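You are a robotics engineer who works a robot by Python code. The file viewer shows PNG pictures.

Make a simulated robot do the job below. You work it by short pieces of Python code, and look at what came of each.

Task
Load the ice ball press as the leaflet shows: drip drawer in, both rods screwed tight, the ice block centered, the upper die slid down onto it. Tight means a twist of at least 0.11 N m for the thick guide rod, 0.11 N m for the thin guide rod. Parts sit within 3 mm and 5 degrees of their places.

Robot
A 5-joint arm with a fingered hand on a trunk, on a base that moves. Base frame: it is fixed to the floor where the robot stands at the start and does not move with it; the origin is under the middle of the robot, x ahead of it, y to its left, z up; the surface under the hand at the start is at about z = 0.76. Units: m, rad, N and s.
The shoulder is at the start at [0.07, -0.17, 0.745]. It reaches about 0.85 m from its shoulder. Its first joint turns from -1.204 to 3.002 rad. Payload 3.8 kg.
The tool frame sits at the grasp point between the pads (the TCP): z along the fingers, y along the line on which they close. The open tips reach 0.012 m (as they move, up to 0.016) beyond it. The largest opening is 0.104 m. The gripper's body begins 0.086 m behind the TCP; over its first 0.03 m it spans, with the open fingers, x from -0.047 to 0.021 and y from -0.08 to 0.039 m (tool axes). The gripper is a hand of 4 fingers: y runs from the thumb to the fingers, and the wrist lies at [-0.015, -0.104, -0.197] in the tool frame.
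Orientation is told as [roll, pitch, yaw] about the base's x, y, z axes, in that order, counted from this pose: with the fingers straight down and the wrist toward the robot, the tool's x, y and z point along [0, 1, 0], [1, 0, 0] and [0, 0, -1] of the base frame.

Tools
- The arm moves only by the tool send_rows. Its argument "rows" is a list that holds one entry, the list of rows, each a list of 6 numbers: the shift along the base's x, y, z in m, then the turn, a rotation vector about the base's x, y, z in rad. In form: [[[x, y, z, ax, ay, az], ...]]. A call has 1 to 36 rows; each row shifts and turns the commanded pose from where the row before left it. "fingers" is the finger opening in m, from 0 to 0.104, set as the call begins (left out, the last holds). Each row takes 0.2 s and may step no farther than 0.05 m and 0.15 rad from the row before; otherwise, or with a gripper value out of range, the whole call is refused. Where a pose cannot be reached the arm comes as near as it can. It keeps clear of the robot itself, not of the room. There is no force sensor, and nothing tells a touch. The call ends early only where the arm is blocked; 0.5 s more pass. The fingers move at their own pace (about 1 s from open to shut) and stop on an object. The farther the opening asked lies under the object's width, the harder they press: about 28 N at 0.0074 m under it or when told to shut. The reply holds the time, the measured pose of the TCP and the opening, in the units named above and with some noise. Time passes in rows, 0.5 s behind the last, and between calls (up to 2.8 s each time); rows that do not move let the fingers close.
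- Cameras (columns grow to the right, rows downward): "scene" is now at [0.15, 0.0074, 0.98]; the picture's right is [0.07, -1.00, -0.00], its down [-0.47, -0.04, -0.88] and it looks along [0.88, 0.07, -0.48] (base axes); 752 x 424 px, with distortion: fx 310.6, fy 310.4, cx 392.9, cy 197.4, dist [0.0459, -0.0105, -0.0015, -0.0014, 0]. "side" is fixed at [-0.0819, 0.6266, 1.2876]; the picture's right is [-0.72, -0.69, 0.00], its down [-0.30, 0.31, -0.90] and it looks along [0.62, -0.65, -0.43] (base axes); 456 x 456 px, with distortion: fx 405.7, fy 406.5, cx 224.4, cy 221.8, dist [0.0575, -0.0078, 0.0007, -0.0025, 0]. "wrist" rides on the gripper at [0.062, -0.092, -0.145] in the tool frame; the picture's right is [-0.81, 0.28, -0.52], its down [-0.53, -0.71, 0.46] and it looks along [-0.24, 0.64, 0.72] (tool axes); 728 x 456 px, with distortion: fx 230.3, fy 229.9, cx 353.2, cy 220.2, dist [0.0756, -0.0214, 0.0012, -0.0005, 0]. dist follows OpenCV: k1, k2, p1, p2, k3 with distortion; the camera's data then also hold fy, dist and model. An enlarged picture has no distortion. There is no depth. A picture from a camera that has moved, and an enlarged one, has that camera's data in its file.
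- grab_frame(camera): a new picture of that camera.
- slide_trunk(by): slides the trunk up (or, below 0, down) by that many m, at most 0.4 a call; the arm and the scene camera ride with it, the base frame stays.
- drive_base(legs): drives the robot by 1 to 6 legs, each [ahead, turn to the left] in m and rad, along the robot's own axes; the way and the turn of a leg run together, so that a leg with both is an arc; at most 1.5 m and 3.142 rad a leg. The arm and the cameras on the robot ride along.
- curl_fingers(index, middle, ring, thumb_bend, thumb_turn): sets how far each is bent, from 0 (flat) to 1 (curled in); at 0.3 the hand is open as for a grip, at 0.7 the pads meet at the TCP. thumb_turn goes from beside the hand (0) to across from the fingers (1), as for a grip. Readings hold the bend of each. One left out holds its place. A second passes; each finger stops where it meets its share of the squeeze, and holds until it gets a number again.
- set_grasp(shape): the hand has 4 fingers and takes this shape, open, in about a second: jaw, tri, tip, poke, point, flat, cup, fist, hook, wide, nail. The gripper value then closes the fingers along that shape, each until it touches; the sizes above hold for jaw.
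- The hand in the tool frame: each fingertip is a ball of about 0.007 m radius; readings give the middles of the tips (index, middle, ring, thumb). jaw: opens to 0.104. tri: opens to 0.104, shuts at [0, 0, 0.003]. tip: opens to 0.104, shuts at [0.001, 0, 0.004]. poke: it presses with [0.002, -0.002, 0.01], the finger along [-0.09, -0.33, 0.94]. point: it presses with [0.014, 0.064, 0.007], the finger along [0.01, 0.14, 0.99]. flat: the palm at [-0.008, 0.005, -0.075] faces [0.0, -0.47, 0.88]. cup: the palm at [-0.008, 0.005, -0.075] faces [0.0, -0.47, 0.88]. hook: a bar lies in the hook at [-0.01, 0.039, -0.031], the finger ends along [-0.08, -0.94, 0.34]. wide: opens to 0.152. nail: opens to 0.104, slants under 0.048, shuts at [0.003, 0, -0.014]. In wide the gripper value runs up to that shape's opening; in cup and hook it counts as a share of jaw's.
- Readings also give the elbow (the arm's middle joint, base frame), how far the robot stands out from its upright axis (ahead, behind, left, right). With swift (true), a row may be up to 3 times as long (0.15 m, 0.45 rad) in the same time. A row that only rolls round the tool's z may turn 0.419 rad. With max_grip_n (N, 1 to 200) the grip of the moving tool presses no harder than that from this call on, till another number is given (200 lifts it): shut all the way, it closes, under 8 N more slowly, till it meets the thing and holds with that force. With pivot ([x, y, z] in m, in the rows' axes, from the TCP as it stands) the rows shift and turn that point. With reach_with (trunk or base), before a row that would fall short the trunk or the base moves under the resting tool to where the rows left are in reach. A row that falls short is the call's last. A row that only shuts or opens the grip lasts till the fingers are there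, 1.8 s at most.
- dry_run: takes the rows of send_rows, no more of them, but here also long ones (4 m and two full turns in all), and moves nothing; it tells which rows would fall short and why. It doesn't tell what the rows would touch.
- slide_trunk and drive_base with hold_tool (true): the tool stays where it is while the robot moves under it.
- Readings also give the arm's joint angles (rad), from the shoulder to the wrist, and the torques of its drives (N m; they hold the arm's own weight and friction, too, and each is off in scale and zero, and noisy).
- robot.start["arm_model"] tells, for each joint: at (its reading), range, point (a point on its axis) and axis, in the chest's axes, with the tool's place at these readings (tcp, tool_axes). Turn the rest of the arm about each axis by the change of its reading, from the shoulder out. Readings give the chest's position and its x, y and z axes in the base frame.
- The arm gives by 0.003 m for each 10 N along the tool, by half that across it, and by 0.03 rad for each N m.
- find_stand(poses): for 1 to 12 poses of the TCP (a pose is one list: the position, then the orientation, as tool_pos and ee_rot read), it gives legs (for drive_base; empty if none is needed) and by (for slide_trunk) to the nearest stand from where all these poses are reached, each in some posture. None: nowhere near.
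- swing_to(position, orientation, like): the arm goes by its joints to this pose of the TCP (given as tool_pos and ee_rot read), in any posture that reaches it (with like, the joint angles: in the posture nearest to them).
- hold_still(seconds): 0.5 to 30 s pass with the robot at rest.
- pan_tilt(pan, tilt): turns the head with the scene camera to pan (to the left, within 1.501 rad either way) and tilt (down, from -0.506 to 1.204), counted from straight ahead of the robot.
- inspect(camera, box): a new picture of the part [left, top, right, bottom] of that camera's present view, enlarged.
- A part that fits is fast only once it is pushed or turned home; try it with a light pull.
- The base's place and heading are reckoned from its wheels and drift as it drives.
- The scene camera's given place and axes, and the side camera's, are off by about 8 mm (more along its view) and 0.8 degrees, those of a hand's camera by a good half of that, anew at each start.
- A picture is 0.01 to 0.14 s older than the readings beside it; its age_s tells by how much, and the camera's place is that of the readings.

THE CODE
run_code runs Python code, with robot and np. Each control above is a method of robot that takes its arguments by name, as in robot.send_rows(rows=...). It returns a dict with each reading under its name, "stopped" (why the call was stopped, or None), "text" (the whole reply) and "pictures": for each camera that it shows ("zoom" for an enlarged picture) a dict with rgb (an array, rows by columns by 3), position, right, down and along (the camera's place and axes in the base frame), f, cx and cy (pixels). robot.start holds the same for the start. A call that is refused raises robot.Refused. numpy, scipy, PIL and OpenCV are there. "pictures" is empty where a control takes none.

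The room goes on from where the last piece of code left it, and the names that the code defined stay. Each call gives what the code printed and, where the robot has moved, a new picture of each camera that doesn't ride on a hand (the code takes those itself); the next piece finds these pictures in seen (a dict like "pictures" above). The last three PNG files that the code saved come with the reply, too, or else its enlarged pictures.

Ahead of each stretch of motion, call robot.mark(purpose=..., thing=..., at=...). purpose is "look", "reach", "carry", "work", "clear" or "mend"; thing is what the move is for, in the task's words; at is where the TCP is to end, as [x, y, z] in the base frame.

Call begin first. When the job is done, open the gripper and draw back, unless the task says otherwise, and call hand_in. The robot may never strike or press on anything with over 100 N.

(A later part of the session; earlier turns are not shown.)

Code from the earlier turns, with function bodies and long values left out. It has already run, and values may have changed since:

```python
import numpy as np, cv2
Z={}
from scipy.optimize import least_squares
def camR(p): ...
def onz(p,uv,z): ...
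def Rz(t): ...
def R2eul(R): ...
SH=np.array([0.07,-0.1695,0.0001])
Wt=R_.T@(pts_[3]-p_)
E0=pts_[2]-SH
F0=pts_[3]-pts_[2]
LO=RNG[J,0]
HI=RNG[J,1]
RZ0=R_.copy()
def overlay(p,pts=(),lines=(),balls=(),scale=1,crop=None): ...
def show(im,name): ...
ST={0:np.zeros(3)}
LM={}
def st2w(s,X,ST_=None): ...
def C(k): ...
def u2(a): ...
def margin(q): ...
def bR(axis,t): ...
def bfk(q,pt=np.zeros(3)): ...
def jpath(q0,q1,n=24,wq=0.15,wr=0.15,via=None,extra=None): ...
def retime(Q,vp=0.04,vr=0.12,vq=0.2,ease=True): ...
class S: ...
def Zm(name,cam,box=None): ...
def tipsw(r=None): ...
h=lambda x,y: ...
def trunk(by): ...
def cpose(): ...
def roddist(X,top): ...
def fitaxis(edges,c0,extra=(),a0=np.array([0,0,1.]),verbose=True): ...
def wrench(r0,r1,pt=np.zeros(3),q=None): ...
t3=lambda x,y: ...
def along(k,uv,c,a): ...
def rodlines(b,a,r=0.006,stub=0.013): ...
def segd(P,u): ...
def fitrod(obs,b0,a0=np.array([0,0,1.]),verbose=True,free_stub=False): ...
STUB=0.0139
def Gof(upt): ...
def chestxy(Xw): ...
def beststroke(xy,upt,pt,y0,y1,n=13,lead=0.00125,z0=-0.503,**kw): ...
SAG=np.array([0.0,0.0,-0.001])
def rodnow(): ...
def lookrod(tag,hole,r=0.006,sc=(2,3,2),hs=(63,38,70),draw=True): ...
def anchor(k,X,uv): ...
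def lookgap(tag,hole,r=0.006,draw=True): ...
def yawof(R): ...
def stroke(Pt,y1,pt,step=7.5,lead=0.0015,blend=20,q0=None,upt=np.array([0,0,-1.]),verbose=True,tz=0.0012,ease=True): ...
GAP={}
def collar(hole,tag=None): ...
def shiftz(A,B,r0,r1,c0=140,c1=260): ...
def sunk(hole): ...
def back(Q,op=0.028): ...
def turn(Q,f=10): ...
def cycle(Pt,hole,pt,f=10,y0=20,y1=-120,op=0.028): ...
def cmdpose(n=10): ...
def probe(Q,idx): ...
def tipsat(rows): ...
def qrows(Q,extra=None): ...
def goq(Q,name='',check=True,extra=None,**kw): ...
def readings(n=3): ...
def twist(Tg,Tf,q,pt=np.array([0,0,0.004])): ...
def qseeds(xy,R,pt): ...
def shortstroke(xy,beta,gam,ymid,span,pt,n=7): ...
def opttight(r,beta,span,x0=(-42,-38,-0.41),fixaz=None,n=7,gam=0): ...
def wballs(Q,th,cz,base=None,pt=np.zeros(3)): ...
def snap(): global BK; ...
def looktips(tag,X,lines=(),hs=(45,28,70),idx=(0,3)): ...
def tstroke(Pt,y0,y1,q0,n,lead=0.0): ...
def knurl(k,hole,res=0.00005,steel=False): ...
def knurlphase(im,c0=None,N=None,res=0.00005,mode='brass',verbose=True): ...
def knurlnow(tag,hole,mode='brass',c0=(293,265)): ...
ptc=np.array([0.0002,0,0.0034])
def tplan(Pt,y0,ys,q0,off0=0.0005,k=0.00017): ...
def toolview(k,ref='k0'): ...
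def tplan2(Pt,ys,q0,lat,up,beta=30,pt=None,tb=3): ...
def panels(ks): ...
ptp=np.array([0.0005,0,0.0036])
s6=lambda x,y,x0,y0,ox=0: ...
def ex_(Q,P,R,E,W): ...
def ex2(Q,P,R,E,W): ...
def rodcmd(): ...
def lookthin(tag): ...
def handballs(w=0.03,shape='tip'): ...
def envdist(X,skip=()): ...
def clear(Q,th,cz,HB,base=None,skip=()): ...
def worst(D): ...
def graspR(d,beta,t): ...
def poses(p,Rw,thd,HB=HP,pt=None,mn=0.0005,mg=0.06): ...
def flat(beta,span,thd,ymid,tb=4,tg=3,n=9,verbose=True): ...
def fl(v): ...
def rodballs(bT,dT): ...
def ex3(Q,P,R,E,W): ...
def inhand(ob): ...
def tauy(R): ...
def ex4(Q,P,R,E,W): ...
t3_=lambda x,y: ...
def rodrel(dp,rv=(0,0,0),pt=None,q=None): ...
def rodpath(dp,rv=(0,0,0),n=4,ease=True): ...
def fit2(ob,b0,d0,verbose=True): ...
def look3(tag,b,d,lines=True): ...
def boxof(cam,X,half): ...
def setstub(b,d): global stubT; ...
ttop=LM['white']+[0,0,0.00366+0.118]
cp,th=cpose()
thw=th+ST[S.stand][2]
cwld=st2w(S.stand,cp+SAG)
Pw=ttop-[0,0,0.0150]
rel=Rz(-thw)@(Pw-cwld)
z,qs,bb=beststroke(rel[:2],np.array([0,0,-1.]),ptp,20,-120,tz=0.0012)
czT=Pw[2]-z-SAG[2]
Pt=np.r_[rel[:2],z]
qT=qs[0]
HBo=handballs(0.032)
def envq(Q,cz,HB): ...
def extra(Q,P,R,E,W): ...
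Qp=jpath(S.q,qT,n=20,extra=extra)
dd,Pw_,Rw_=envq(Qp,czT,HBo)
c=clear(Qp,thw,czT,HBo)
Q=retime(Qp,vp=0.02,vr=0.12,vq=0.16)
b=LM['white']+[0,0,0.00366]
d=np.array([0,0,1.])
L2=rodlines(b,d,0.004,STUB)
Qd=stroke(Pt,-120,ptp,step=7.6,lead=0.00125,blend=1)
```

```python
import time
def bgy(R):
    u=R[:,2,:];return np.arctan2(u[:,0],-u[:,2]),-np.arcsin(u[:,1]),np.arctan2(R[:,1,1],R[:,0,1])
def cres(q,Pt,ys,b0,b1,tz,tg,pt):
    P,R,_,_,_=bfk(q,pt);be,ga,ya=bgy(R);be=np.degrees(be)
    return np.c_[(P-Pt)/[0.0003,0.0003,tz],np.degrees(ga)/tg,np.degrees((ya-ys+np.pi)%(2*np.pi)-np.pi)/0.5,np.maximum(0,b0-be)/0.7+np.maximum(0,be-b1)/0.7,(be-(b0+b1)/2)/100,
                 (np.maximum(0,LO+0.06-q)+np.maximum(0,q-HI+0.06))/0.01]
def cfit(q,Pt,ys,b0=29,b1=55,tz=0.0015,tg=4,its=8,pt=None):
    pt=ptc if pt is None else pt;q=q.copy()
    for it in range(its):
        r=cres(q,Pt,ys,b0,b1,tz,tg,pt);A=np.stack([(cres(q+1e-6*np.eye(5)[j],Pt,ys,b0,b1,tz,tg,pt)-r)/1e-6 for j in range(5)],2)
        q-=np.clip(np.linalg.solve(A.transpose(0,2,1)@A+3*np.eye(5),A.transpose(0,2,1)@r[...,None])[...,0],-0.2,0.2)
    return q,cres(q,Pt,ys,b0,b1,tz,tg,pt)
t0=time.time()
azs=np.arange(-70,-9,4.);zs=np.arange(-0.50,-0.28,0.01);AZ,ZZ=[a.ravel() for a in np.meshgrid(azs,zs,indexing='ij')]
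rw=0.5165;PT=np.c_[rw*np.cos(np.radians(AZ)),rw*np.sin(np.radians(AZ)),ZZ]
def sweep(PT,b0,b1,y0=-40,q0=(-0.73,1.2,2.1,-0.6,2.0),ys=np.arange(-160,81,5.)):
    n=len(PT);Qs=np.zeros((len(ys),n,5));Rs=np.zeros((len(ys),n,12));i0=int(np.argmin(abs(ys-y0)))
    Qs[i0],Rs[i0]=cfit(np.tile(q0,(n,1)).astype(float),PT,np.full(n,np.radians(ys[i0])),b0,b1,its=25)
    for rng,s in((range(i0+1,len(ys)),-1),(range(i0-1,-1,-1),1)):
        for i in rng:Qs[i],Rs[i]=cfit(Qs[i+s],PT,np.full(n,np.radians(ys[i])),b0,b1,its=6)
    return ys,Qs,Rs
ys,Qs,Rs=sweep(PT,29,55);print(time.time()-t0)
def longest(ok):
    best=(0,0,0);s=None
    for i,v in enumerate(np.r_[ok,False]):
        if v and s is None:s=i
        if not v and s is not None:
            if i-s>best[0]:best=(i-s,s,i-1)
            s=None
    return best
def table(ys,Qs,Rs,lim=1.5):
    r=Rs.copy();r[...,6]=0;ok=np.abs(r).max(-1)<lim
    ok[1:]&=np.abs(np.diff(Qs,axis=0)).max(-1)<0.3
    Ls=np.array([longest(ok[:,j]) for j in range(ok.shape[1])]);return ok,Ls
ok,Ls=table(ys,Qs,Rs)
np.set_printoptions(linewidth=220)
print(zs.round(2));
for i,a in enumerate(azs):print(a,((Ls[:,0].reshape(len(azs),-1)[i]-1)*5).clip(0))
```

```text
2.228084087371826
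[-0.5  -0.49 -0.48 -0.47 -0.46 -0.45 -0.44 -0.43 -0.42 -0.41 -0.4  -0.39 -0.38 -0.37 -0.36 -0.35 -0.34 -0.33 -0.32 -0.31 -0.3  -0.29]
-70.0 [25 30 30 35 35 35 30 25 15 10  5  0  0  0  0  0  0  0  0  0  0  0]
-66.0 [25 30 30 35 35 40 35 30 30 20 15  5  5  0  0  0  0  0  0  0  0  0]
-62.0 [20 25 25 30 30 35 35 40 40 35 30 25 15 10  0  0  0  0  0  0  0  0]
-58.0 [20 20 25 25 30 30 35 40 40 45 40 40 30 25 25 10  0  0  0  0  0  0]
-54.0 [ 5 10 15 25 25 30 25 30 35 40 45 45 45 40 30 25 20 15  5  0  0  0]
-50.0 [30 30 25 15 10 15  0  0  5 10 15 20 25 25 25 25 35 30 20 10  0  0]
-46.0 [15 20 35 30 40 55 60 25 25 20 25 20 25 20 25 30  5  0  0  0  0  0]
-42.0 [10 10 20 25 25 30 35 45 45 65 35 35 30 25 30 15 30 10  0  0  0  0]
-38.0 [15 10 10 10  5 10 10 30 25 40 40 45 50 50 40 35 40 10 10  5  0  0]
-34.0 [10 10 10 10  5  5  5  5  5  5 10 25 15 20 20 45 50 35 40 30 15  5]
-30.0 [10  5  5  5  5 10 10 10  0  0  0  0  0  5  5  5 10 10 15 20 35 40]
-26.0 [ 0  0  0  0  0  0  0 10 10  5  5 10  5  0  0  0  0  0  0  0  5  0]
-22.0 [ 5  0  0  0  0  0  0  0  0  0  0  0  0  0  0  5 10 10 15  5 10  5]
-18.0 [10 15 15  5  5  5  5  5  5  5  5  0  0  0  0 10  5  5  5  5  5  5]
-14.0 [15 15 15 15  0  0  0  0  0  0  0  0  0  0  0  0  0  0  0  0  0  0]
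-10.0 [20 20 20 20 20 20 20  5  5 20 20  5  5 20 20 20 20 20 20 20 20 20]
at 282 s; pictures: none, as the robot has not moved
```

```python
print(SH,E0,F0,Wt,RZ0)
def Rgb(be,ga):
    upt=np.stack([np.sin(be)*np.cos(ga),-np.sin(ga),-np.cos(be)*np.cos(ga)],-1)
    y=np.array([0,1.,0])-upt*upt[...,1:2];y/=np.linalg.norm(y,axis=-1,keepdims=True)
    return np.stack([y,np.cross(upt,y),upt],-2)
def wik(P,R,pt,br=0):
    """joints for the wrist that this pose needs, and the angle that the arm lacks"""
    W=P-R@(pt-Wt);D=W-SH;d2=(D*D).sum(-1)
    a=2*(E0[0]*F0[0]+E0[2]*F0[2]);b_=2*(-E0[0]*F0[2]+E0[2]*F0[0]);c=d2-E0@E0-F0@F0-2*E0[1]*F0[1]
    q3=np.arctan2(b_,a)+np.arccos(np.clip(c/np.hypot(a,b_),-1,1))
    v=E0+bR([0,-1,0],q3)@F0
    h_=np.hypot(v[:,1],v[:,2]);ph=np.arctan2(v[:,2],v[:,1]);ac=np.arccos(np.clip(D[:,1]/h_,-1,1));bad=(np.abs(D[:,1])>h_)|(np.abs(c)>np.hypot(a,b_))
    q2=(ph+(ac if br==0 else -ac)+np.pi)%(2*np.pi)-np.pi
    w=np.einsum('nij,nj->ni',bR([-1,0,0],q2),v)
    q1=(np.arctan2(D[:,2],D[:,0])-np.arctan2(w[:,2],w[:,0])+np.pi)%(2*np.pi)-np.pi
    R3=bR([0,-1,0],q1)@bR([-1,0,0],q2)@bR([0,-1,0],q3)
    M=R3.transpose(0,2,1)@R@RZ0.T;hz=M[:,:,2]
    q4=np.arctan2(-hz[:,0],hz[:,2]);N=bR([0,-1,0],q4).transpose(0,2,1)@M
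    q5=-np.arctan2(N[:,1,0]-N[:,0,1],N[:,0,0]+N[:,1,1])
    return np.c_[q1,q2,q3,q4,q5],np.where(bad,np.nan,np.degrees(np.arcsin(hz[:,1])))
qq=np.array([S.q,qT,[-0.73,1.2,2.1,-0.6,2.0]]);P,R,_,_,_=bfk(qq,ptc);print(qq,wik(P,R,ptc,0),wik(P,R,ptc,1))
```

```text
[ 0.07   -0.1695  0.0001] [ 0.0297 -0.     -0.3395] [-0.0295 -0.0001 -0.2834] [-0.015  -0.1045 -0.1972] [[-0.0001  0.7986 -0.6018]
 [ 1.     -0.0001 -0.0002]
 [-0.0002 -0.6018 -0.7986]]
[[-0.2135  0.5777  1.8461 -1.9724  2.1255]
 [-0.9693  1.3209  1.7581 -0.0007  1.0142]
 [-0.73    1.2     2.1    -0.6     2.    ]] (array([[-0.2135,  0.5777,  1.8461, -1.9724,  2.1255],
       [-0.9693,  1.3209,  1.7581, -0.0007,  1.0142],
       [-0.73  ,  1.2   ,  2.1   , -0.6   ,  2.    ]]), array([ 0.,  0., -0.])) (array([[-1.5446,  2.5632,  1.8461, -0.3119, -1.6417],
       [-1.4568,  1.82  ,  1.7581, -0.1276,  1.4509],
       [-1.272 ,  1.9407,  2.1   , -0.7985,  2.821 ]]), array([-38.9304,  31.9888,  25.8123]))
at 282 s; pictures: none, as the robot has not moved
```

```python
YS=np.arange(-170,171,4.);BS=np.r_[np.arange(-88,-50,3.),np.arange(27,70,2.)]
YY,BB=[a.ravel() for a in np.meshgrid(YS,BS,indexing='ij')]
RG=bR([0,0,1],np.radians(YY))@Rgb(np.radians(BB),0*BB);RGg=bR([0,0,1],np.radians(YY))@Rgb(np.radians(BB),0*BB+np.radians(1))
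HC=handballs(0.036)
def cmap(az,z,gmax=5,zmax=0.002,hz=0.012,r=rw,br=0,hole='white'):
    Pt_=np.array([r*np.cos(np.radians(az)),r*np.sin(np.radians(az)),z]);P=np.tile(Pt_,(len(YY),1))
    q,f=wik(P,RG,ptc,br);fg=wik(P,RGg,ptc,br)[1]-f;fz=wik(P+[0,0,zmax],RG,ptc,br)[1]-f
    lim=(np.minimum(q-LO,HI-q).min(1)>0.05)
    slack=np.abs(fg)*gmax+np.abs(fz)
    return q.reshape(len(YS),len(BS),5),f.reshape(len(YS),-1),slack.reshape(len(YS),-1),lim.reshape(len(YS),-1)
# clearance in the world for (yaw_abs,beta)
def wclear(yabs,be,hz=0.012,hole='white',HB=HC):
    R=bR([0,0,1],np.radians(yabs))@Rgb(np.radians(be),0*be);c=LM[hole]+[0,0,hz]
    X=c+np.einsum('nij,kj->nki',R,HB[:,:3]-ptc);D=envdist(X);D['thin']=roddist(X,ttop)-0.004
    return {k:(v-HB[:,3]).min(1) for k,v in D.items()}
YA=np.arange(-180,181,2.);A_,B_=[a.ravel() for a in np.meshgrid(YA,BS,indexing='ij')]
Dd=wclear(A_,B_);WC=np.min([v for v in Dd.values()],0).reshape(len(YA),-1)
print('     ',BS.astype(int))
for i in range(0,len(YA),6):print('%5d'%YA[i],(WC[i]*1000).round().astype(int))
```

```text
[-88 -85 -82 -79 -76 -73 -70 -67 -64 -61 -58 -55 -52  27  29  31  33  35  37  39  41  43  45  47  49  51  53  55  57  59  61  63  65  67  69]
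 -180 [ -5   3   5   5   5   5   5   5   5   5   5   5   5 -16 -19 -21 -24 -27 -29 -31 -33 -34 -34 -33 -32 -30 -28 -27 -25 -24 -22 -21 -20 -18 -17]
 -168 [-21 -20 -16 -12  -8  -3   1   5   5   5   5   5   5 -17 -20 -22 -24 -25 -25 -25 -25 -24 -23 -22 -20 -18 -17 -15 -14 -12 -11 -10  -9  -8  -7]
 -156 [-51 -47 -41 -36 -30 -24 -19 -21 -16 -12  -7  -2   2 -28 -32 -35 -38 -42 -39 -36 -33 -31 -28 -25 -23 -21 -18 -16 -14 -12 -11  -9  -8  -8  -8]
 -144 [-25 -31 -37 -43 -50 -48 -41 -34 -28 -21 -16 -21 -18 -25 -26 -26 -25 -24 -23 -21 -19 -17 -15 -13 -14 -16 -18 -19 -21 -22 -22 -20 -19 -18 -17]
 -132 [-33 -29 -24 -26 -32 -39 -47 -50 -43 -35 -27 -19 -12 -18 -17 -14 -12  -9  -5  -7  -7  -8  -8  -8  -8  -8  -7  -7  -6  -5  -4  -3  -2  -4  -5]
 -120 [-41 -38 -33 -28 -23 -30 -38 -46 -50 -42 -33 -25 -16  -7  -5  -2   2   3   3   3   4   5   5   5   5   5   5   5   5   4   2   1  -1  -3  -4]
 -108 [-37 -42 -37 -31 -26 -29 -37 -45 -50 -41 -32 -23 -14   5   5   5   5   5   5   5   5   5   5   5   5   5   5   5   5   5   5   3   2   1   0]
  -96 [-40 -39 -34 -29 -27 -35 -44 -52 -43 -34 -24 -15 -12   5   5   5   5   5   5   5   5   5   5   5   5   5   5   5   5   5   5   5   5   4   3]
  -84 [-36 -31 -27 -34 -42 -50 -46 -37 -28 -19 -14 -20 -18   5   5   5   5   5   5   5   5   5   5   5   5   5   5   5   5   5   5   5   5   4   4]
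  -72 [-34 -39 -44 -44 -39 -32 -24 -20 -20 -15  -9  -4   2   5   5   5   5   5   5   5   5   5   5   5   5   5   5   5   5   5   5   5   4   3   2]
  -60 [-9 -8 -5 -2  3  5  5  5  5  5  5  5  5  5  5  5  5  5  5  5  5  5  5  5  5  5  5  5  5  5  5  5  4  3  2]
  -48 [-6 -9 -8 -3  5  5  5  5  5  4  3  1  0  5  5  5  5  5  5  5  5  5  5  5  5  5  5  5  5  5  5  5  5  5  5]
  -36 [ -5  -6  -6  -7  -8  -9 -10 -11 -12 -14 -15 -15 -15   5   5   5   5   5   5   5   5   5   5   5   5   5   5   5   5   5   5   5   5   5   5]
  -24 [-15 -14 -14 -14 -15 -15 -16 -16 -16 -18 -21 -25 -29   5   5   5   5   5   5   5   5   5   5   5   5   5   5   5   5   5   5   5   5   5   5]
  -12 [-25 -16  -7  -8 -10 -12 -15 -17 -20 -23 -27 -30 -32   5   5   5   5   5   5   5   5   5   5   5   5   5   5   5   5   5   5   5   5   5   5]
    0 [-12 -13 -14 -15 -17 -18 -20 -22 -24 -25 -26 -26 -25   5   5   5   5   5   5   5   5   5   5   5   5   5   5   5   5   5   5   5   5   5   5]
   12 [-15 -16 -17 -18 -20 -22 -25 -27 -30 -33 -36 -36 -34   5   5   5   5   5   5   5   5   5   5   5   5   5   5   5   5   5   5   5   5   5   5]
   24 [-15 -15 -13 -12 -11 -10 -12 -14 -15 -17 -18 -19 -20   5   5   5   5   5   5   5   5   5   5   5   5   5   5   5   5   5   5   5   5   5   5]
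   36 [ -9  -9  -9 -10 -10 -10 -11 -11 -11 -11 -10 -10  -8   5   5   5   5   5   5   5   5   5   5   5   5   5   5   5   5   5   5   5   5   5   5]
   48 [-5  0  4  5  5  5  5  5  5  5  4  3  3  5  5  5  5  5  5  5  5  5  5  5  5  5  5  5  5  5  5  5  5  5  5]
   60 [-5  1  5  5  5  5  5  5  5  5  5  5  5  5  5  5  5  5  5  5  5  5  5  5  5  5  5  5  5  5  5  5  5  5  5]
   72 [ -5   3   5   5   5   5   5   5   5   5   5   5   5   5   5   5   5   5   5   5   5   5   5   5   5   5   5   5   5   5   5   4  -1  -6 -11]
   84 [ -5   3   5   5   5   5   5   5   5   5   5   5   5   5   5   5   5   5   5   5   5   5   5   5   5   5   5  -1  -7 -13 -19 -24 -30 -35 -40]
   96 [ -5   3   5   5   5   5   5   5   5   5   5   5   5   5   5   5   5   5   5   5   5   5   5   2  -5 -11 -18 -24 -30 -36 -42 -47 -51 -46 -41]
  108 [ -5   3   5   5   5   5   5   5   5   5   5   5   5   5   5   5   5   5   5   5   5  -2  -8 -15 -21 -27 -34 -40 -46 -52 -47 -41 -36 -30 -31]
  120 [ -5   3   5   5   5   5   5   5   5   5   5   5   5   5   5   5   5   5   5   1  -5 -12 -18 -24 -31 -37 -43 -49 -50 -44 -38 -33 -27 -31 -34]
  132 [ -5   3   5   5   5   5   5   5   5   5   5   5   5   5   5   5   5   5   3  -3  -9 -15 -21 -27 -33 -39 -44 -50 -49 -43 -38 -33 -27 -28 -32]
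  144 [ -5   3   5   5   5   5   5   5   5   5   5   5   5  -2  -2  -2  -2  -2  -1  -1  -6 -12 -17 -23 -28 -33 -38 -44 -49 -50 -45 -40 -36 -31 -26]
  156 [ -5   3   5   5   5   5   5   5   5   5   5   5   5  -8 -10 -11 -13 -14 -15 -16 -17 -17 -17 -16 -16 -21 -25 -30 -35 -39 -44 -48 -51 -47 -43]
  168 [ -5   3   5   5   5   5   5   5   5   5   5   5   5 -16 -19 -21 -24 -25 -27 -28 -29 -28 -28 -27 -26 -24 -23 -21 -20 -19 -21 -24 -27 -29 -31]
  180 [ -5   3   5   5   5   5   5   5   5   5   5   5   5 -16 -19 -21 -24 -27 -29 -31 -33 -34 -34 -33 -32 -30 -28 -27 -25 -24 -22 -21 -20 -18 -17]
at 282 s; pictures: none, as the robot has not moved
```

```python
az_w=np.degrees(np.arctan2(*(LM['white']-cwld)[[1,0]]));print(az_w)
def best(az,z,gmax=4,zmax=0.0015,br=0,r=rw,db=2,ret=False):
    q,f,sl,lim=cmap(az,z,gmax,zmax,br=br,r=r);th_=az_w-az
    wc=WC[np.round(((YS+th_+180)%360)/2).astype(int)]
    fb=np.abs(np.gradient(f,axis=1))*0.5
    ok=(np.abs(f)<=sl+np.minimum(fb,1.0))&lim&(wc>0.004)
    Ln=np.zeros(ok.shape,int);Pv=np.zeros(ok.shape,int);Ln[0]=ok[0]
    for i in range(1,len(YS)):
        cand=np.zeros((2*db+1,len(BS)),int)
        for k,s in enumerate(range(-db,db+1)):
            j=np.clip(np.arange(len(BS))+s,0,len(BS)-1)
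            cand[k]=np.where((np.abs(BS[j]-BS)<10)&(np.abs(q[i]-q[i-1,j]).max(1)<0.25),Ln[i-1,j],0)
        Ln[i]=np.where(ok[i],cand.max(0)+1,0);Pv[i]=np.clip(np.arange(len(BS))+cand.argmax(0)-db,0,len(BS)-1)
    i,j=np.unravel_index(Ln.argmax(),Ln.shape);n=Ln[i,j]
    if not ret:return max(0,n-1)*4
    path=[]
    for k in range(n):path.append((YS[i],BS[j],f[i,j],*q[i,j]));j=Pv[i,j];i-=1
    return np.array(path)
t0=time.time();azs=np.arange(-80,-19,4.);zs=np.arange(-0.60,-0.25,0.015)
print('     ',(zs*1000).round().astype(int))
for a in azs:print('%5d'%a,np.array([best(a,z) for z in zs]))
print(time.time()-t0)
```

```text
1.416631491027351
      [-600 -585 -570 -555 -540 -525 -510 -495 -480 -465 -450 -435 -420 -405 -390 -375 -360 -345 -330 -315 -300 -285 -270 -255]
  -80 [16 20 24 24 28 32 36 32 32 32 28 28 28 20  8  0  0  0  0  0  0  0  0  0]
  -76 [20 24 24 28 28 36 36 40 40 36 36 16 24 28  8  4  0  0  0  0  0  0  0  0]
  -72 [20 20 20 24 28 28 36 36 32 32 28 24 32 32 20  8  0  0  0  0  0  0  0  0]
  -68 [16 16 16 20 24 24 28 36 40 40 40 36 24 28 20 16  4  0  0  0  0  0  0  0]
  -64 [12 16 16 16 20 20 28 28 32 40 32 28 20 20 12 20 12  0  0  0  0  0  0  0]
  -60 [12 16 16 16 16 16 24 24 28 32 24 32 32 20 16 16  8  4  0  0  0  0  0  0]
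  -56 [12 16 16 16 16 16 16 20 24 28 24 20 28 32 24 20 12 12  0  0  0  0  0  0]
  -52 [12 16 16 20 20 24 24 20 16 20 28 20 16 24 24 24 20  4  4  0  0  0  0  0]
  -48 [12 12 12 16 20 24 24 28 36 48 16 20 20 20 24 28 24 12  8  0  0  0  0  0]
  -44 [12 12 12 16 16 16 20 24 28 36 40 56 40 32 28 28 24 24 12  8  0  0  0  0]
  -40 [12 12 12 12 12 16 16 16 20 24 28 36 40 52 48 36 32 24 12  8  0  0  0  0]
  -36 [12  8  8 12 12 12 12  8 12 16 16 20 24 28 36 40 56 36 28 12  4  4  0  0]
  -32 [ 8  8  8  8  8  8  8 12 12  8  8 16 16 20 20 24 28 32 40 56 28 12  4  4]
  -28 [12 12 12 12 12 12  8  8  8  8  8 12 12  8  8 12 12 16 20 24 24 32 32 24]
  -24 [ 8 12 12 12 12  8 12 12 12 12 12 12 12  8  8  8 12 12 12 12  8  8  8  8]
  -20 [12 12 12 12 12 12 12 12 12 12 12 12 12 12  8 12 12 12 12 12 12 12 12  8]
12.808961868286133
at 282 s; pictures: none, as the robot has not moved
```

```python
t0=time.time();res=[]
for br in (0,1):
  for r_ in (0.36,0.41,0.46,0.56,0.61,0.66):
    out_=[(best(a,z,r=r_,br=br),a,round(z,3)) for a in np.arange(-84,-19,6.) for z in np.arange(-0.62,-0.2,0.03)]
    out_.sort(reverse=True);print(br,r_,out_[:5])
print(time.time()-t0)
```

```text
0 0.36 [(np.int64(56), np.float64(-36.0), np.float64(-0.38)), (np.int64(40), np.float64(-30.0), np.float64(-0.32)), (np.int64(40), np.float64(-42.0), np.float64(-0.41)), (np.int64(36), np.float64(-48.0), np.float64(-0.44)), (np.int64(32), np.float64(-42.0), np.float64(-0.38))]
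0 0.41 [(np.int64(36), np.float64(-42.0), np.float64(-0.44)), (np.int64(36), np.float64(-54.0), np.float64(-0.47)), (np.int64(32), np.float64(-30.0), np.float64(-0.32)), (np.int64(32), np.float64(-36.0), np.float64(-0.41)), (np.int64(32), np.float64(-54.0), np.float64(-0.44))]
0 0.46 [(np.int64(52), np.float64(-36.0), np.float64(-0.38)), (np.int64(44), np.float64(-30.0), np.float64(-0.32)), (np.int64(40), np.float64(-42.0), np.float64(-0.44)), (np.int64(36), np.float64(-78.0), np.float64(-0.53)), (np.int64(32), np.float64(-48.0), np.float64(-0.44))]
0 0.56 [(np.int64(76), np.float64(-48.0), np.float64(-0.44)), (np.int64(56), np.float64(-30.0), np.float64(-0.26)), (np.int64(56), np.float64(-42.0), np.float64(-0.41)), (np.int64(48), np.float64(-36.0), np.float64(-0.35)), (np.int64(48), np.float64(-48.0), np.float64(-0.47))]
0 0.61 [(np.int64(84), np.float64(-54.0), np.float64(-0.47)), (np.int64(76), np.float64(-60.0), np.float64(-0.5)), (np.int64(68), np.float64(-60.0), np.float64(-0.47)), (np.int64(64), np.float64(-48.0), np.float64(-0.44)), (np.int64(56), np.float64(-36.0), np.float64(-0.32))]
0 0.66 [(np.int64(132), np.float64(-60.0), np.float64(-0.5)), (np.int64(104), np.float64(-54.0), np.float64(-0.44)), (np.int64(88), np.float64(-60.0), np.float64(-0.47)), (np.int64(84), np.float64(-60.0), np.float64(-0.53)), (np.int64(76), np.float64(-54.0), np.float64(-0.47))]
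1 0.36 [(np.int64(56), np.float64(-42.0), np.float64(-0.35)), (np.int64(52), np.float64(-36.0), np.float64(-0.29)), (np.int64(44), np.float64(-36.0), np.float64(-0.32)), (np.int64(36), np.float64(-30.0), np.float64(-0.23)), (np.int64(36), np.float64(-36.0), np.float64(-0.26))]
1 0.41 [(np.int64(60), np.float64(-36.0), np.float64(-0.23)), (np.int64(60), np.float64(-36.0), np.float64(-0.26)), (np.int64(60), np.float64(-42.0), np.float64(-0.32)), (np.int64(52), np.float64(-36.0), np.float64(-0.29)), (np.int64(52), np.float64(-42.0), np.float64(-0.35))]
1 0.46 [(np.int64(68), np.float64(-42.0), np.float64(-0.29)), (np.int64(64), np.float64(-36.0), np.float64(-0.23)), (np.int64(64), np.float64(-42.0), np.float64(-0.32)), (np.int64(56), np.float64(-42.0), np.float64(-0.26)), (np.int64(48), np.float64(-36.0), np.float64(-0.26))]
1 0.56 [(np.int64(80), np.float64(-42.0), np.float64(-0.23)), (np.int64(64), np.float64(-48.0), np.float64(-0.23)), (np.int64(64), np.float64(-48.0), np.float64(-0.26)), (np.int64(52), np.float64(-48.0), np.float64(-0.29)), (np.int64(48), np.float64(-54.0), np.float64(-0.29))]
1 0.61 [(np.int64(56), np.float64(-54.0), np.float64(-0.23)), (np.int64(44), np.float64(-60.0), np.float64(-0.23)), (np.int64(44), np.float64(-60.0), np.float64(-0.26)), (np.int64(40), np.float64(-48.0), np.float64(-0.23)), (np.int64(40), np.float64(-54.0), np.float64(-0.26))]
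1 0.66 [(np.int64(36), np.float64(-36.0), np.float64(-0.26)), (np.int64(24), np.float64(-36.0), np.float64(-0.23)), (np.int64(24), np.float64(-42.0), np.float64(-0.23)), (np.int64(20), np.float64(-30.0), np.float64(-0.23)), (np.int64(20), np.float64(-30.0), np.float64(-0.26))]
65.28715324401855
at 282 s; pictures: none, as the robot has not moved
```

```python
t0=time.time()
for r_ in (0.60,0.63,0.66,0.69,0.72):
    out_=[(int(best(a,z,r=r_)),float(a),round(float(z),3)) for a in np.arange(-72,-47,3.) for z in np.arange(-0.58,-0.40,0.015)]
    out_.sort(reverse=True);print(r_,out_[:6])
print(time.time()-t0)
print(best(-60,-0.5,r=0.66,ret=True).round(2))
```

```text
0.6 [(84, -54.0, -0.475), (80, -48.0, -0.43), (76, -51.0, -0.46), (72, -54.0, -0.49), (72, -57.0, -0.505), (68, -60.0, -0.49)]
0.63 [(96, -54.0, -0.46), (96, -60.0, -0.505), (92, -57.0, -0.49), (92, -60.0, -0.52), (88, -60.0, -0.49), (80, -51.0, -0.445)]
0.66 [(136, -60.0, -0.49), (128, -60.0, -0.505), (128, -63.0, -0.52), (124, -60.0, -0.52), (124, -63.0, -0.535), (120, -63.0, -0.55)]
0.69 [(128, -60.0, -0.475), (128, -63.0, -0.49), (124, -57.0, -0.445), (124, -60.0, -0.49), (124, -63.0, -0.505), (124, -66.0, -0.52)]
0.72 [(128, -60.0, -0.445), (124, -63.0, -0.475), (124, -66.0, -0.49), (120, -60.0, -0.46), (116, -60.0, -0.475), (116, -63.0, -0.49)]
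17.717520236968994
[[ -38.     27.     -6.2    -0.64    1.13    1.22    0.2     1.91]
 [ -42.     27.     -3.54   -0.67    1.14    1.27    0.12    1.97]
 [ -46.     27.     -1.4    -0.7     1.15    1.32    0.04    2.03]
 [ -50.     27.      0.24   -0.72    1.15    1.37   -0.05    2.08]
 [ -54.     27.      1.4    -0.73    1.16    1.41   -0.13    2.14]
 [ -58.     27.      2.11   -0.74    1.15    1.45   -0.22    2.19]
 [ -62.     27.      2.43   -0.74    1.15    1.48   -0.3     2.24]
 [ -66.     27.      2.42   -0.74    1.14    1.52   -0.38    2.28]
 [ -70.     27.      2.15   -0.73    1.13    1.55   -0.47    2.32]
 [ -74.     27.      1.7    -0.71    1.11    1.57   -0.55    2.35]
 [ -78.     27.      1.15   -0.69    1.09    1.59   -0.63    2.37]
 [ -82.     27.      0.55   -0.66    1.07    1.61   -0.71    2.39]
 [ -86.     27.     -0.04   -0.64    1.05    1.63   -0.79    2.41]
 [ -90.     27.     -0.56   -0.6     1.02    1.64   -0.86    2.42]
 [ -94.     29.      0.92   -0.59    0.99    1.65   -0.91    2.46]
 [ -98.     29.      0.61   -0.55    0.96    1.66   -0.99    2.47]
 [-102.     29.      0.43   -0.51    0.94    1.66   -1.06    2.48]
 [-106.     29.      0.38   -0.48    0.91    1.66   -1.13    2.49]
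 [-110.     29.      0.46   -0.44    0.88    1.66   -1.2     2.49]
 [-114.     29.      0.65   -0.4     0.85    1.65   -1.27    2.51]
 [-118.     29.      0.93   -0.36    0.83    1.64   -1.33    2.52]
 [-122.     29.      1.29   -0.32    0.8     1.62   -1.39    2.53]
 [-126.     29.      1.68   -0.28    0.78    1.6    -1.45    2.55]
 [-130.     29.      2.09   -0.24    0.76    1.58   -1.51    2.57]
 [-134.     29.      2.49   -0.19    0.73    1.56   -1.56    2.59]
 [-138.     29.      2.85   -0.15    0.72    1.53   -1.61    2.62]
 [-142.     29.      3.16   -0.11    0.7     1.5    -1.65    2.64]
 [-146.     29.      3.39   -0.07    0.68    1.46   -1.69    2.67]
 [-150.     29.      3.54   -0.03    0.67    1.42   -1.73    2.7 ]
 [-154.     29.      3.6     0.01    0.65    1.38   -1.77    2.73]
 [-158.     29.      3.56    0.05    0.64    1.34   -1.8     2.77]
 [-162.     29.      3.43    0.09    0.63    1.29   -1.83    2.8 ]
 [-166.     29.      3.22    0.13    0.62    1.24   -1.85    2.84]
 [-170.     29.      2.92    0.18    0.62    1.18   -1.87    2.87]]
at 282 s; pictures: none, as the robot has not moved
```

```python
pth=best(-60,-0.5,r=0.66,ret=True)
def qguess(ys): return np.stack([np.interp(ys,pth[::-1,0],pth[::-1,3+j]) for j in range(5)],1)
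def cstroke(Pt_,ys,b0=28.5,b1=42,tz=0.001,tg=3,q0=None,its=20):
    ys=np.asarray(ys,float);P=np.tile(Pt_,(len(ys),1)) if np.ndim(Pt_)==1 else Pt_
    return cfit(qguess(ys) if q0 is None else q0,P,np.radians(ys),b0,b1,tz,tg,its=its)
def optstand(y0,y1,x0=(0.67,-60,-0.485),fix=None):
    ys=np.linspace(y0,y1,15)
    def f(v):
        if fix is not None:v=np.r_[fix,v[-1]]
        q,r=cstroke(np.r_[v[0]*u2(np.radians(v[1]))[:2],v[2]],ys);f.o=(q,r,v);r=r.copy();r[:,6]=0;return (r*r).sum(1)
    s=least_squares(f,x0 if fix is None else x0[-1:],x_scale=[0.01,1,0.01] if fix is None else [0.01],diff_step=1e-4);f(s.x);q,r,v=f.o
    P,R,_,_,_=bfk(q,ptc);be,ga,ya=np.degrees(bgy(R))
    print(y0,y1,np.round(v,4),'\n dz',(r[:,2]).round(1),'\n be',be.round(1),'\n ga',ga.round(1),'margin',min(margin(x) for x in q).round(2));return v,q
for y0,y1 in((-40,-160),(-40,-175),(-35,-180),(-45,-185)):v,q=optstand(y0,y1)
print({k:v for k,v in S.r.items() if 'stand' in k or 'out' in k})
```

```text
-40 -160 [  0.6817 -58.4308  -0.4655] 
 dz [ 0.1 -0.  -0.1 -0.1 -0.  -0.   0.   0.   0.   0.   0.   0.   0.   0.   0. ] 
 be [28.5 28.5 28.4 28.4 28.5 30.8 32.8 33.9 33.9 32.9 31.1 28.9 28.5 28.4 28.4] 
 ga [-3.1  0.7  2.6  2.5  0.2  0.   0.   0.   0.   0.   0.   0.   0.9  1.9  2.6] margin 0.15
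-40 -175 [  0.6776 -59.0999  -0.4742] 
 dz [ 0.1 -0.  -0.1 -0.1 -0.   0.   0.   0.   0.   0.   0.   0.   0.   0.   0. ] 
 be [28.5 28.5 28.4 28.4 28.5 30.9 32.5 32.9 32.2 30.5 28.5 28.5 28.4 28.4 28.4] 
 ga [-3.2  1.   3.   2.5  0.   0.   0.   0.   0.   0.   0.   1.1  1.9  2.3  2.4] margin 0.08
-35 -180 [  0.668  -59.134   -0.4789] 
 dz [ 0.1 -0.  -0.1 -0.1 -0.   0.   0.   0.   0.   0.   0.   0.   0.   0.  -0.2] 
 be [28.4 28.5 28.4 28.3 28.4 29.5 31.2 31.6 30.8 29.1 28.5 28.4 28.4 28.4 28.4] 
 ga [-5.1  0.4  3.5  3.9  1.6  0.   0.   0.   0.   0.   0.7  1.6  2.1  2.2  1.7] margin 0.05
-45 -185 [  0.6903 -60.6859  -0.4799] 
 dz [ 0.1 -0.  -0.1 -0.  -0.   0.   0.   0.   0.   0.   0.   0.   0.   0.   0. ] 
 be [28.5 28.5 28.4 28.4 29.8 32.1 33.5 33.8 33.  31.4 29.7 28.5 28.5 28.5 28.2] 
 ga [-2.5  1.3  2.6  1.4  0.   0.   0.   0.   0.   0.   0.   0.2  0.9  1.3  1.4] margin 0.06
{"joints allow a turn about the tool's z of": [0.0, 0.0], 'stands out': [0.412, 0.272, 0.309, 0.472]}
at 282 s; pictures: none, as the robot has not moved
```

```python
v,q=optstand(-40,-175);rS,azS,zS=v
def arc(B,th,d,dt): return B+d*np.sinc(dt/2/np.pi)*u2(th+dt/2)[:2],th+dt
def f(x):
    B,t=arc(cwld[:2],thw,*x);e=LM['white'][:2]-B;return [np.hypot(*e)-rS,np.arctan2(e[1],e[0])-t-np.radians(azS)]
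sd=least_squares(f,[-0.2,0.3]).x;Bn,thN=arc(cwld[:2],thw,*sd);print(sd,Bn,np.degrees(thN))
czS=0.8265+0.0037+0.009-zS-SAG[2];print(czS)
cl=clear(q,thN,czS,HC,base=Bn)
for k,vv in cl.items():print(k,(vv.min(1)*1000).round())
P,R,_,E,W=bfk(q);Pw_=P@Rz(thN).T+np.r_[Bn,czS+SAG[2]];X=Pw_[:,None]+np.einsum('nij,kj->nki',Rz(thN)@R,HC[:,:3]);dd=roddist(X,ttop)-0.004-HC[:,3];print((dd.min(1)*1000).round(),dd.argmin(1))
print((E@Rz(thN).T+np.r_[Bn,czS]).round(2)[::2])
show(seen['scene']['rgb'],'a.png')
```

```text
-40 -175 [  0.6776 -59.0999  -0.4742] 
 dz [ 0.1 -0.  -0.1 -0.1 -0.   0.   0.   0.   0.   0.   0.   0.   0.   0.   0. ] 
 be [28.5 28.5 28.4 28.4 28.5 30.9 32.5 32.9 32.2 30.5 28.5 28.5 28.4 28.4 28.4] 
 ga [-3.2  1.   3.   2.5  0.   0.   0.   0.   0.   0.   0.   1.1  1.9  2.3  2.4] margin 0.08
[-0.2993  0.4654] [-0.1481 -0.2896] 84.81900871340635
1.3144155182230435
table [69. 70. 69. 69. 70. 70. 70. 70. 70. 70. 70. 70. 69. 69. 69.]
leaf [ 84.  85.  89.  93.  95.  96.  97.  99. 101. 103. 106. 109. 113. 116. 115.]
plate [65. 66. 65. 65. 66. 66. 66. 66. 66. 66. 66. 66. 65. 65. 65.]
roof [41. 42. 41. 41. 42. 42. 42. 42. 42. 42. 42. 42. 42. 41. 41.]
die [5. 5. 4. 5. 6. 6. 6. 6. 6. 6. 6. 6. 6. 7. 7.]
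thick [57. 60. 65. 69. 73. 72. 67. 63. 59. 55. 52. 49. 44. 40. 31.]
ice [209. 212. 216. 220. 219. 215. 211. 207. 204. 201. 198. 195. 192. 185. 172.]
stand [179. 181. 184. 187. 191. 195. 199. 199. 195. 191. 187. 184. 181. 179. 177.]
[13. 13. 13. 13. 13. 13. 13. 13. 13. 13. 13. 13. 13. 13. 13.] [12 12 12 12 12  4  4  4  4  4 12 12 12 12 12]
[[ 0.34 -0.32  1.2 ]
 [ 0.35 -0.31  1.22]
 [ 0.34 -0.32  1.2 ]
 [ 0.31 -0.33  1.15]
 [ 0.28 -0.31  1.1 ]
 [ 0.26 -0.26  1.07]
 [ 0.25 -0.21  1.06]
 [ 0.24 -0.15  1.06]]
at 282 s; pictures: a.png
```

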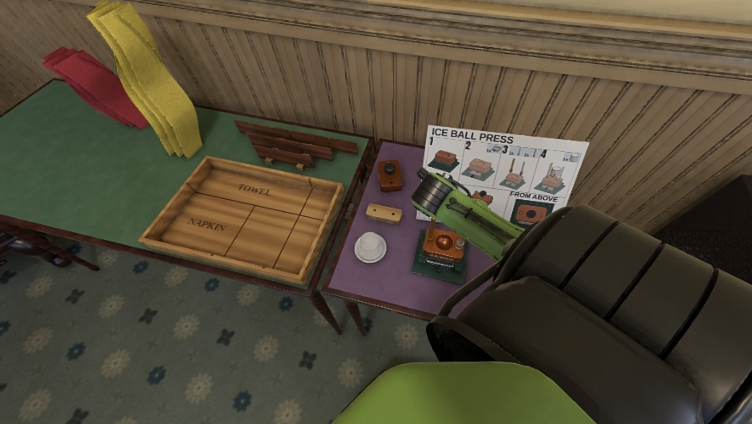

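```python
pts=np.array([[-0.15,-0.55,0.1],[0.1,-0.5,0.1],[-0.4,-0.4,0.1],[0.2,-0.3,0.1]])
hits=[]
for k,p in Z.items():
    try:
        c=C(k);Xc=(pts-c['position'])@camR(c);uv=Xc[:,:2]/Xc[:,2:]*c['f']+[c['cx'],c['cy']];H,W=c['rgb'].shape[:2]
        ok=(Xc[:,2]>0)&(uv[:,0]>0)&(uv[:,0]<W)&(uv[:,1]>0)&(uv[:,1]<H)
        if ok.any():hits.append((k,p['cam'],ok.astype(int).tolist()))
    except Exception as e:pass
print(hits[:40])
w=Zm('_wrist','wrist');show(cv2.resize(w['rgb'],None,fx=2,fy=2),'a.png');print(C(w)['position'],C(w)['along'])
```

```text
[('side0', 'side', [0, 1, 0, 1]), ('sbase', 'side', [0, 1, 0, 1]), ('stable', 'side', [0, 0, 0, 1]), ('_scene', 'scene', [0, 0, 0, 1]), ('_side', 'side', [0, 1, 0, 1]), ('_wrist', 'wrist', [1, 1, 0, 1])]
[0.4721 0.1103 1.0778] [ 0.11   -0.6954 -0.7101]
at 282 s; pictures: a.png
```

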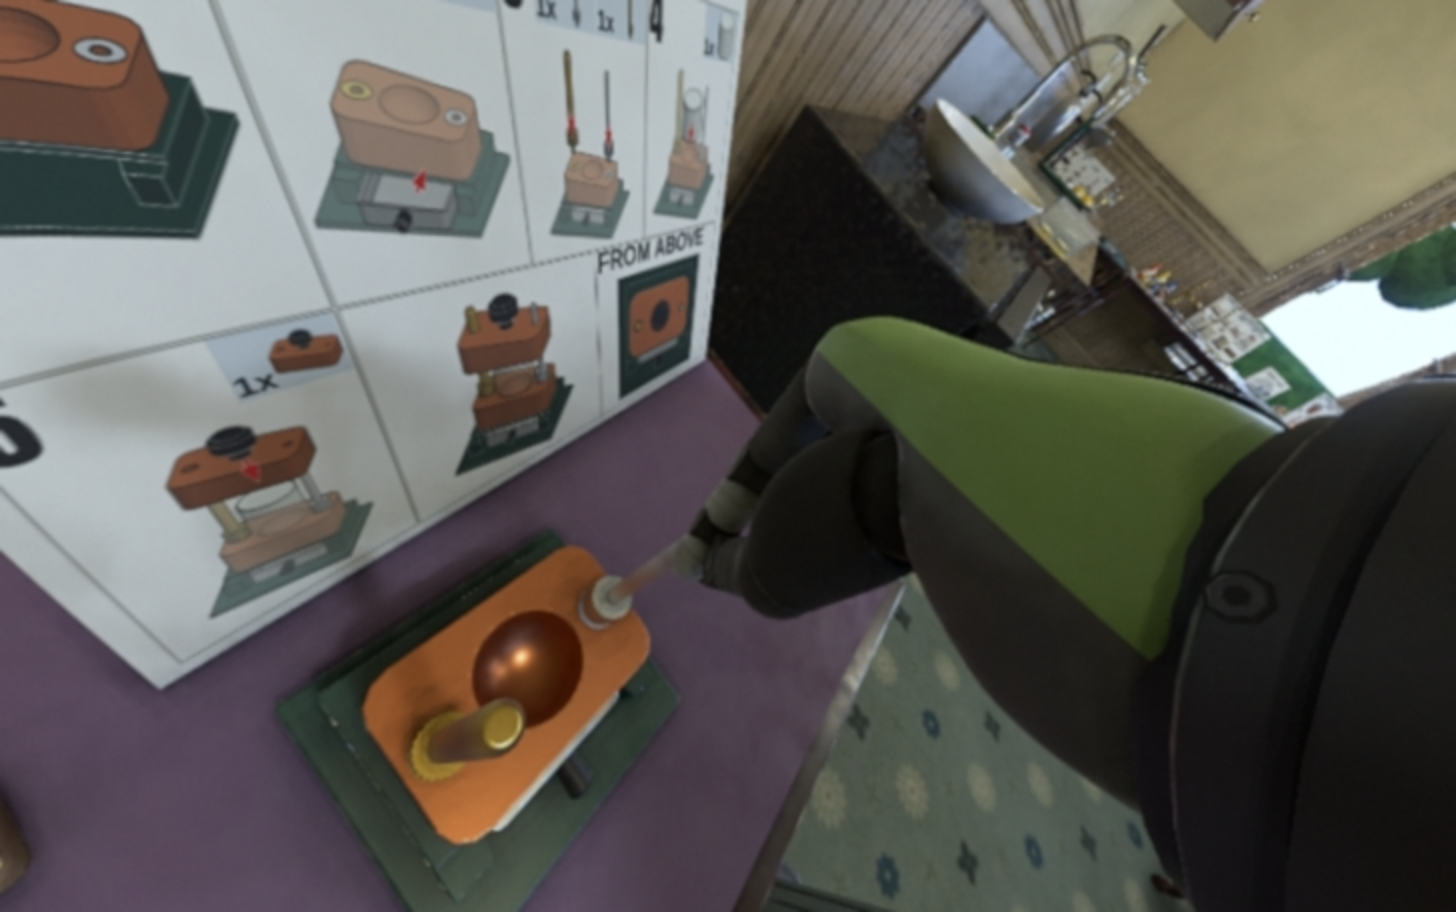

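```python
c=C(w)
def foot(B,t): return np.array([np.r_[B+(Rz(t)@[x,y,0])[:2],0] for x,y in np.vstack([np.linspace(a,b_,10) for a,b_ in(((.3,.31),(.3,-.31)),((.3,-.31),(-.272,-.31)),((-.272,-.31),(-.272,.31)),((-.272,.31),(.3,.31)))])])
def vis(c,X):
    Xc=(X-c['position'])@camR(c);return X[(Xc[:,2]>0)&(np.hypot(Xc[:,0],Xc[:,1])/Xc[:,2]<1.9)]
im=overlay(c,pts=list(vis(c,foot(Bn,thN))),lines=[vis(c,foot(cwld[:2],thw))],scale=2);show(im,'a.png')
for uv in((1160,885),(800,880),(1100,800),(1130,860)):print(uv,onz(c,h(*uv),0.0))
z_=Zm('_w2','wrist',[380,330,640,456]);show(cv2.resize(z_['rgb'],None,fx=2,fy=2),'b.png')
```

```text
(1160, 885) [-1.3808 -1.3839  0.    ]
(800, 880) [-0.2739 -0.3839  0.    ]
(1100, 800) [-1.1053 -1.4147  0.    ]
(1130, 860) [-1.2437 -1.3393  0.    ]
at 282 s; pictures: a.png, b.png
```

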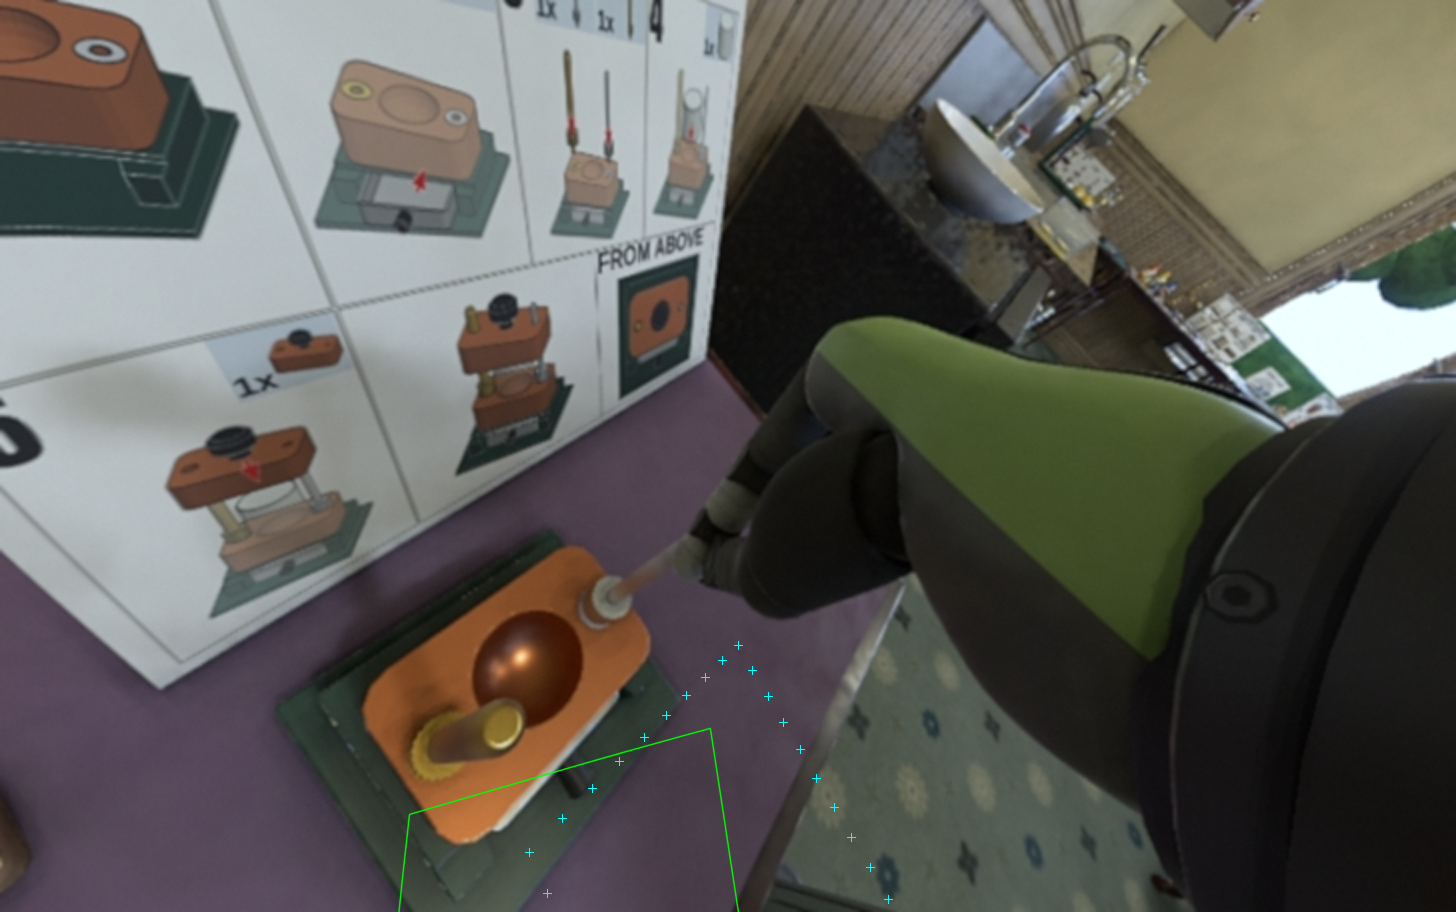

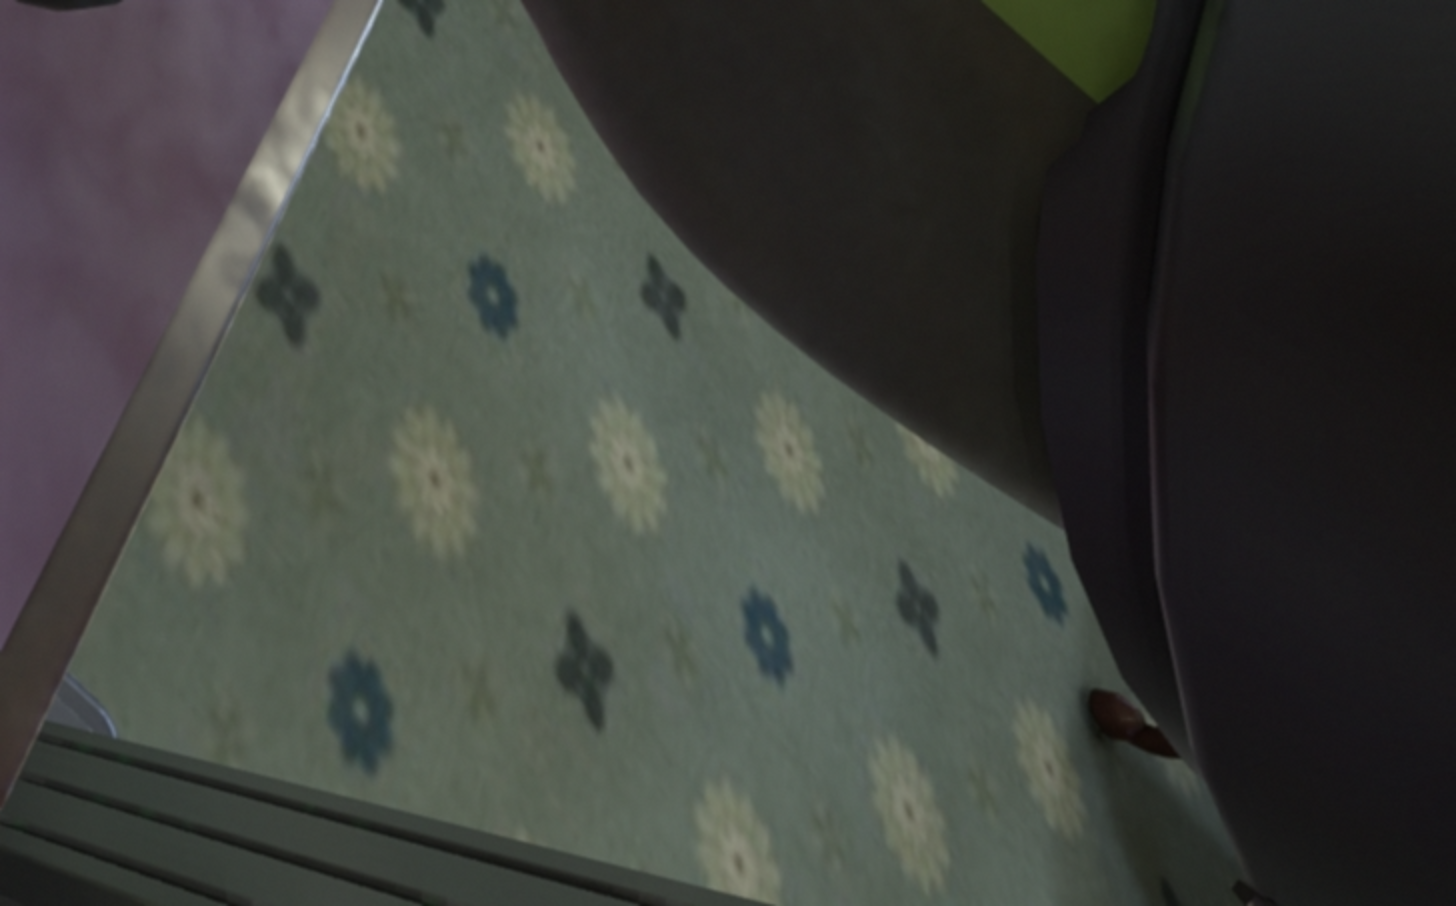

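```python
cs=C('_side');print([onz(cs,uv,0.0).round(2) for uv in((365,341),(322,452),(425,262))])
robot.mark(purpose='mend',thing='thin guide rod, lift the hand off it',at=[0.459,0.013,0.972])
trunk(0.007);collar('white');s_=sunk('white');print('sunk',s_,S.r['fingertips'])
if abs(s_)<0.4:
    trunk(0.027);collar('white');print('sunk',sunk('white'),S.r['fingertips'])
looktips('p3',ttop-[0,0,0.03],lines=L2,hs=(40,45,80))
```

```text
[array([ 0.45, -0.86,  0.  ]), array([ 0.31, -0.27,  0.  ]), array([ 0.51, -1.76,  0.  ])]
t 282.5 tcp [0.4569 0.0131 0.9475] rpy [  0.7  -1.  -61.2] open 0.0 | cz 1.4428 (1.4449) th 58.77 | meas-cmd [-3.   3.3  3.2] [0.13 0.17 0.04] dq [ 0.003 -0.004  0.006 -0.005 -0.001] tau [ 1.33  8.89  1.73 -0.63  0.15]
sunk 0.02 [[0.0027, -0.005, 0.0008], [-0.0093, -0.003, -0.0558], [-0.0249, -0.0051, -0.0634], [-0.0069, -0.0044, 0.0017]]
t 283.8 tcp [0.4588 0.0099 0.9719] rpy [  0.7  -1.3 -61.2] open 0.0 | cz 1.4698 (1.4685) th 58.77 | meas-cmd [-1.2  0.2  0.6] [-0.07  0.06  0.04] dq [ 0.001  0.001  0.011 -0.012 -0.001] tau [ 2.43  8.18  3.32 -0.32  0.08]
sunk 0.04 [[0.0028, -0.0027, 0.0025], [-0.0087, -0.0043, -0.0469], [-0.0253, -0.0072, -0.055], [-0.0057, -0.0031, 0.0018]]
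at 285 s; pictures: scene, side, a.png, b.png, c.png
```

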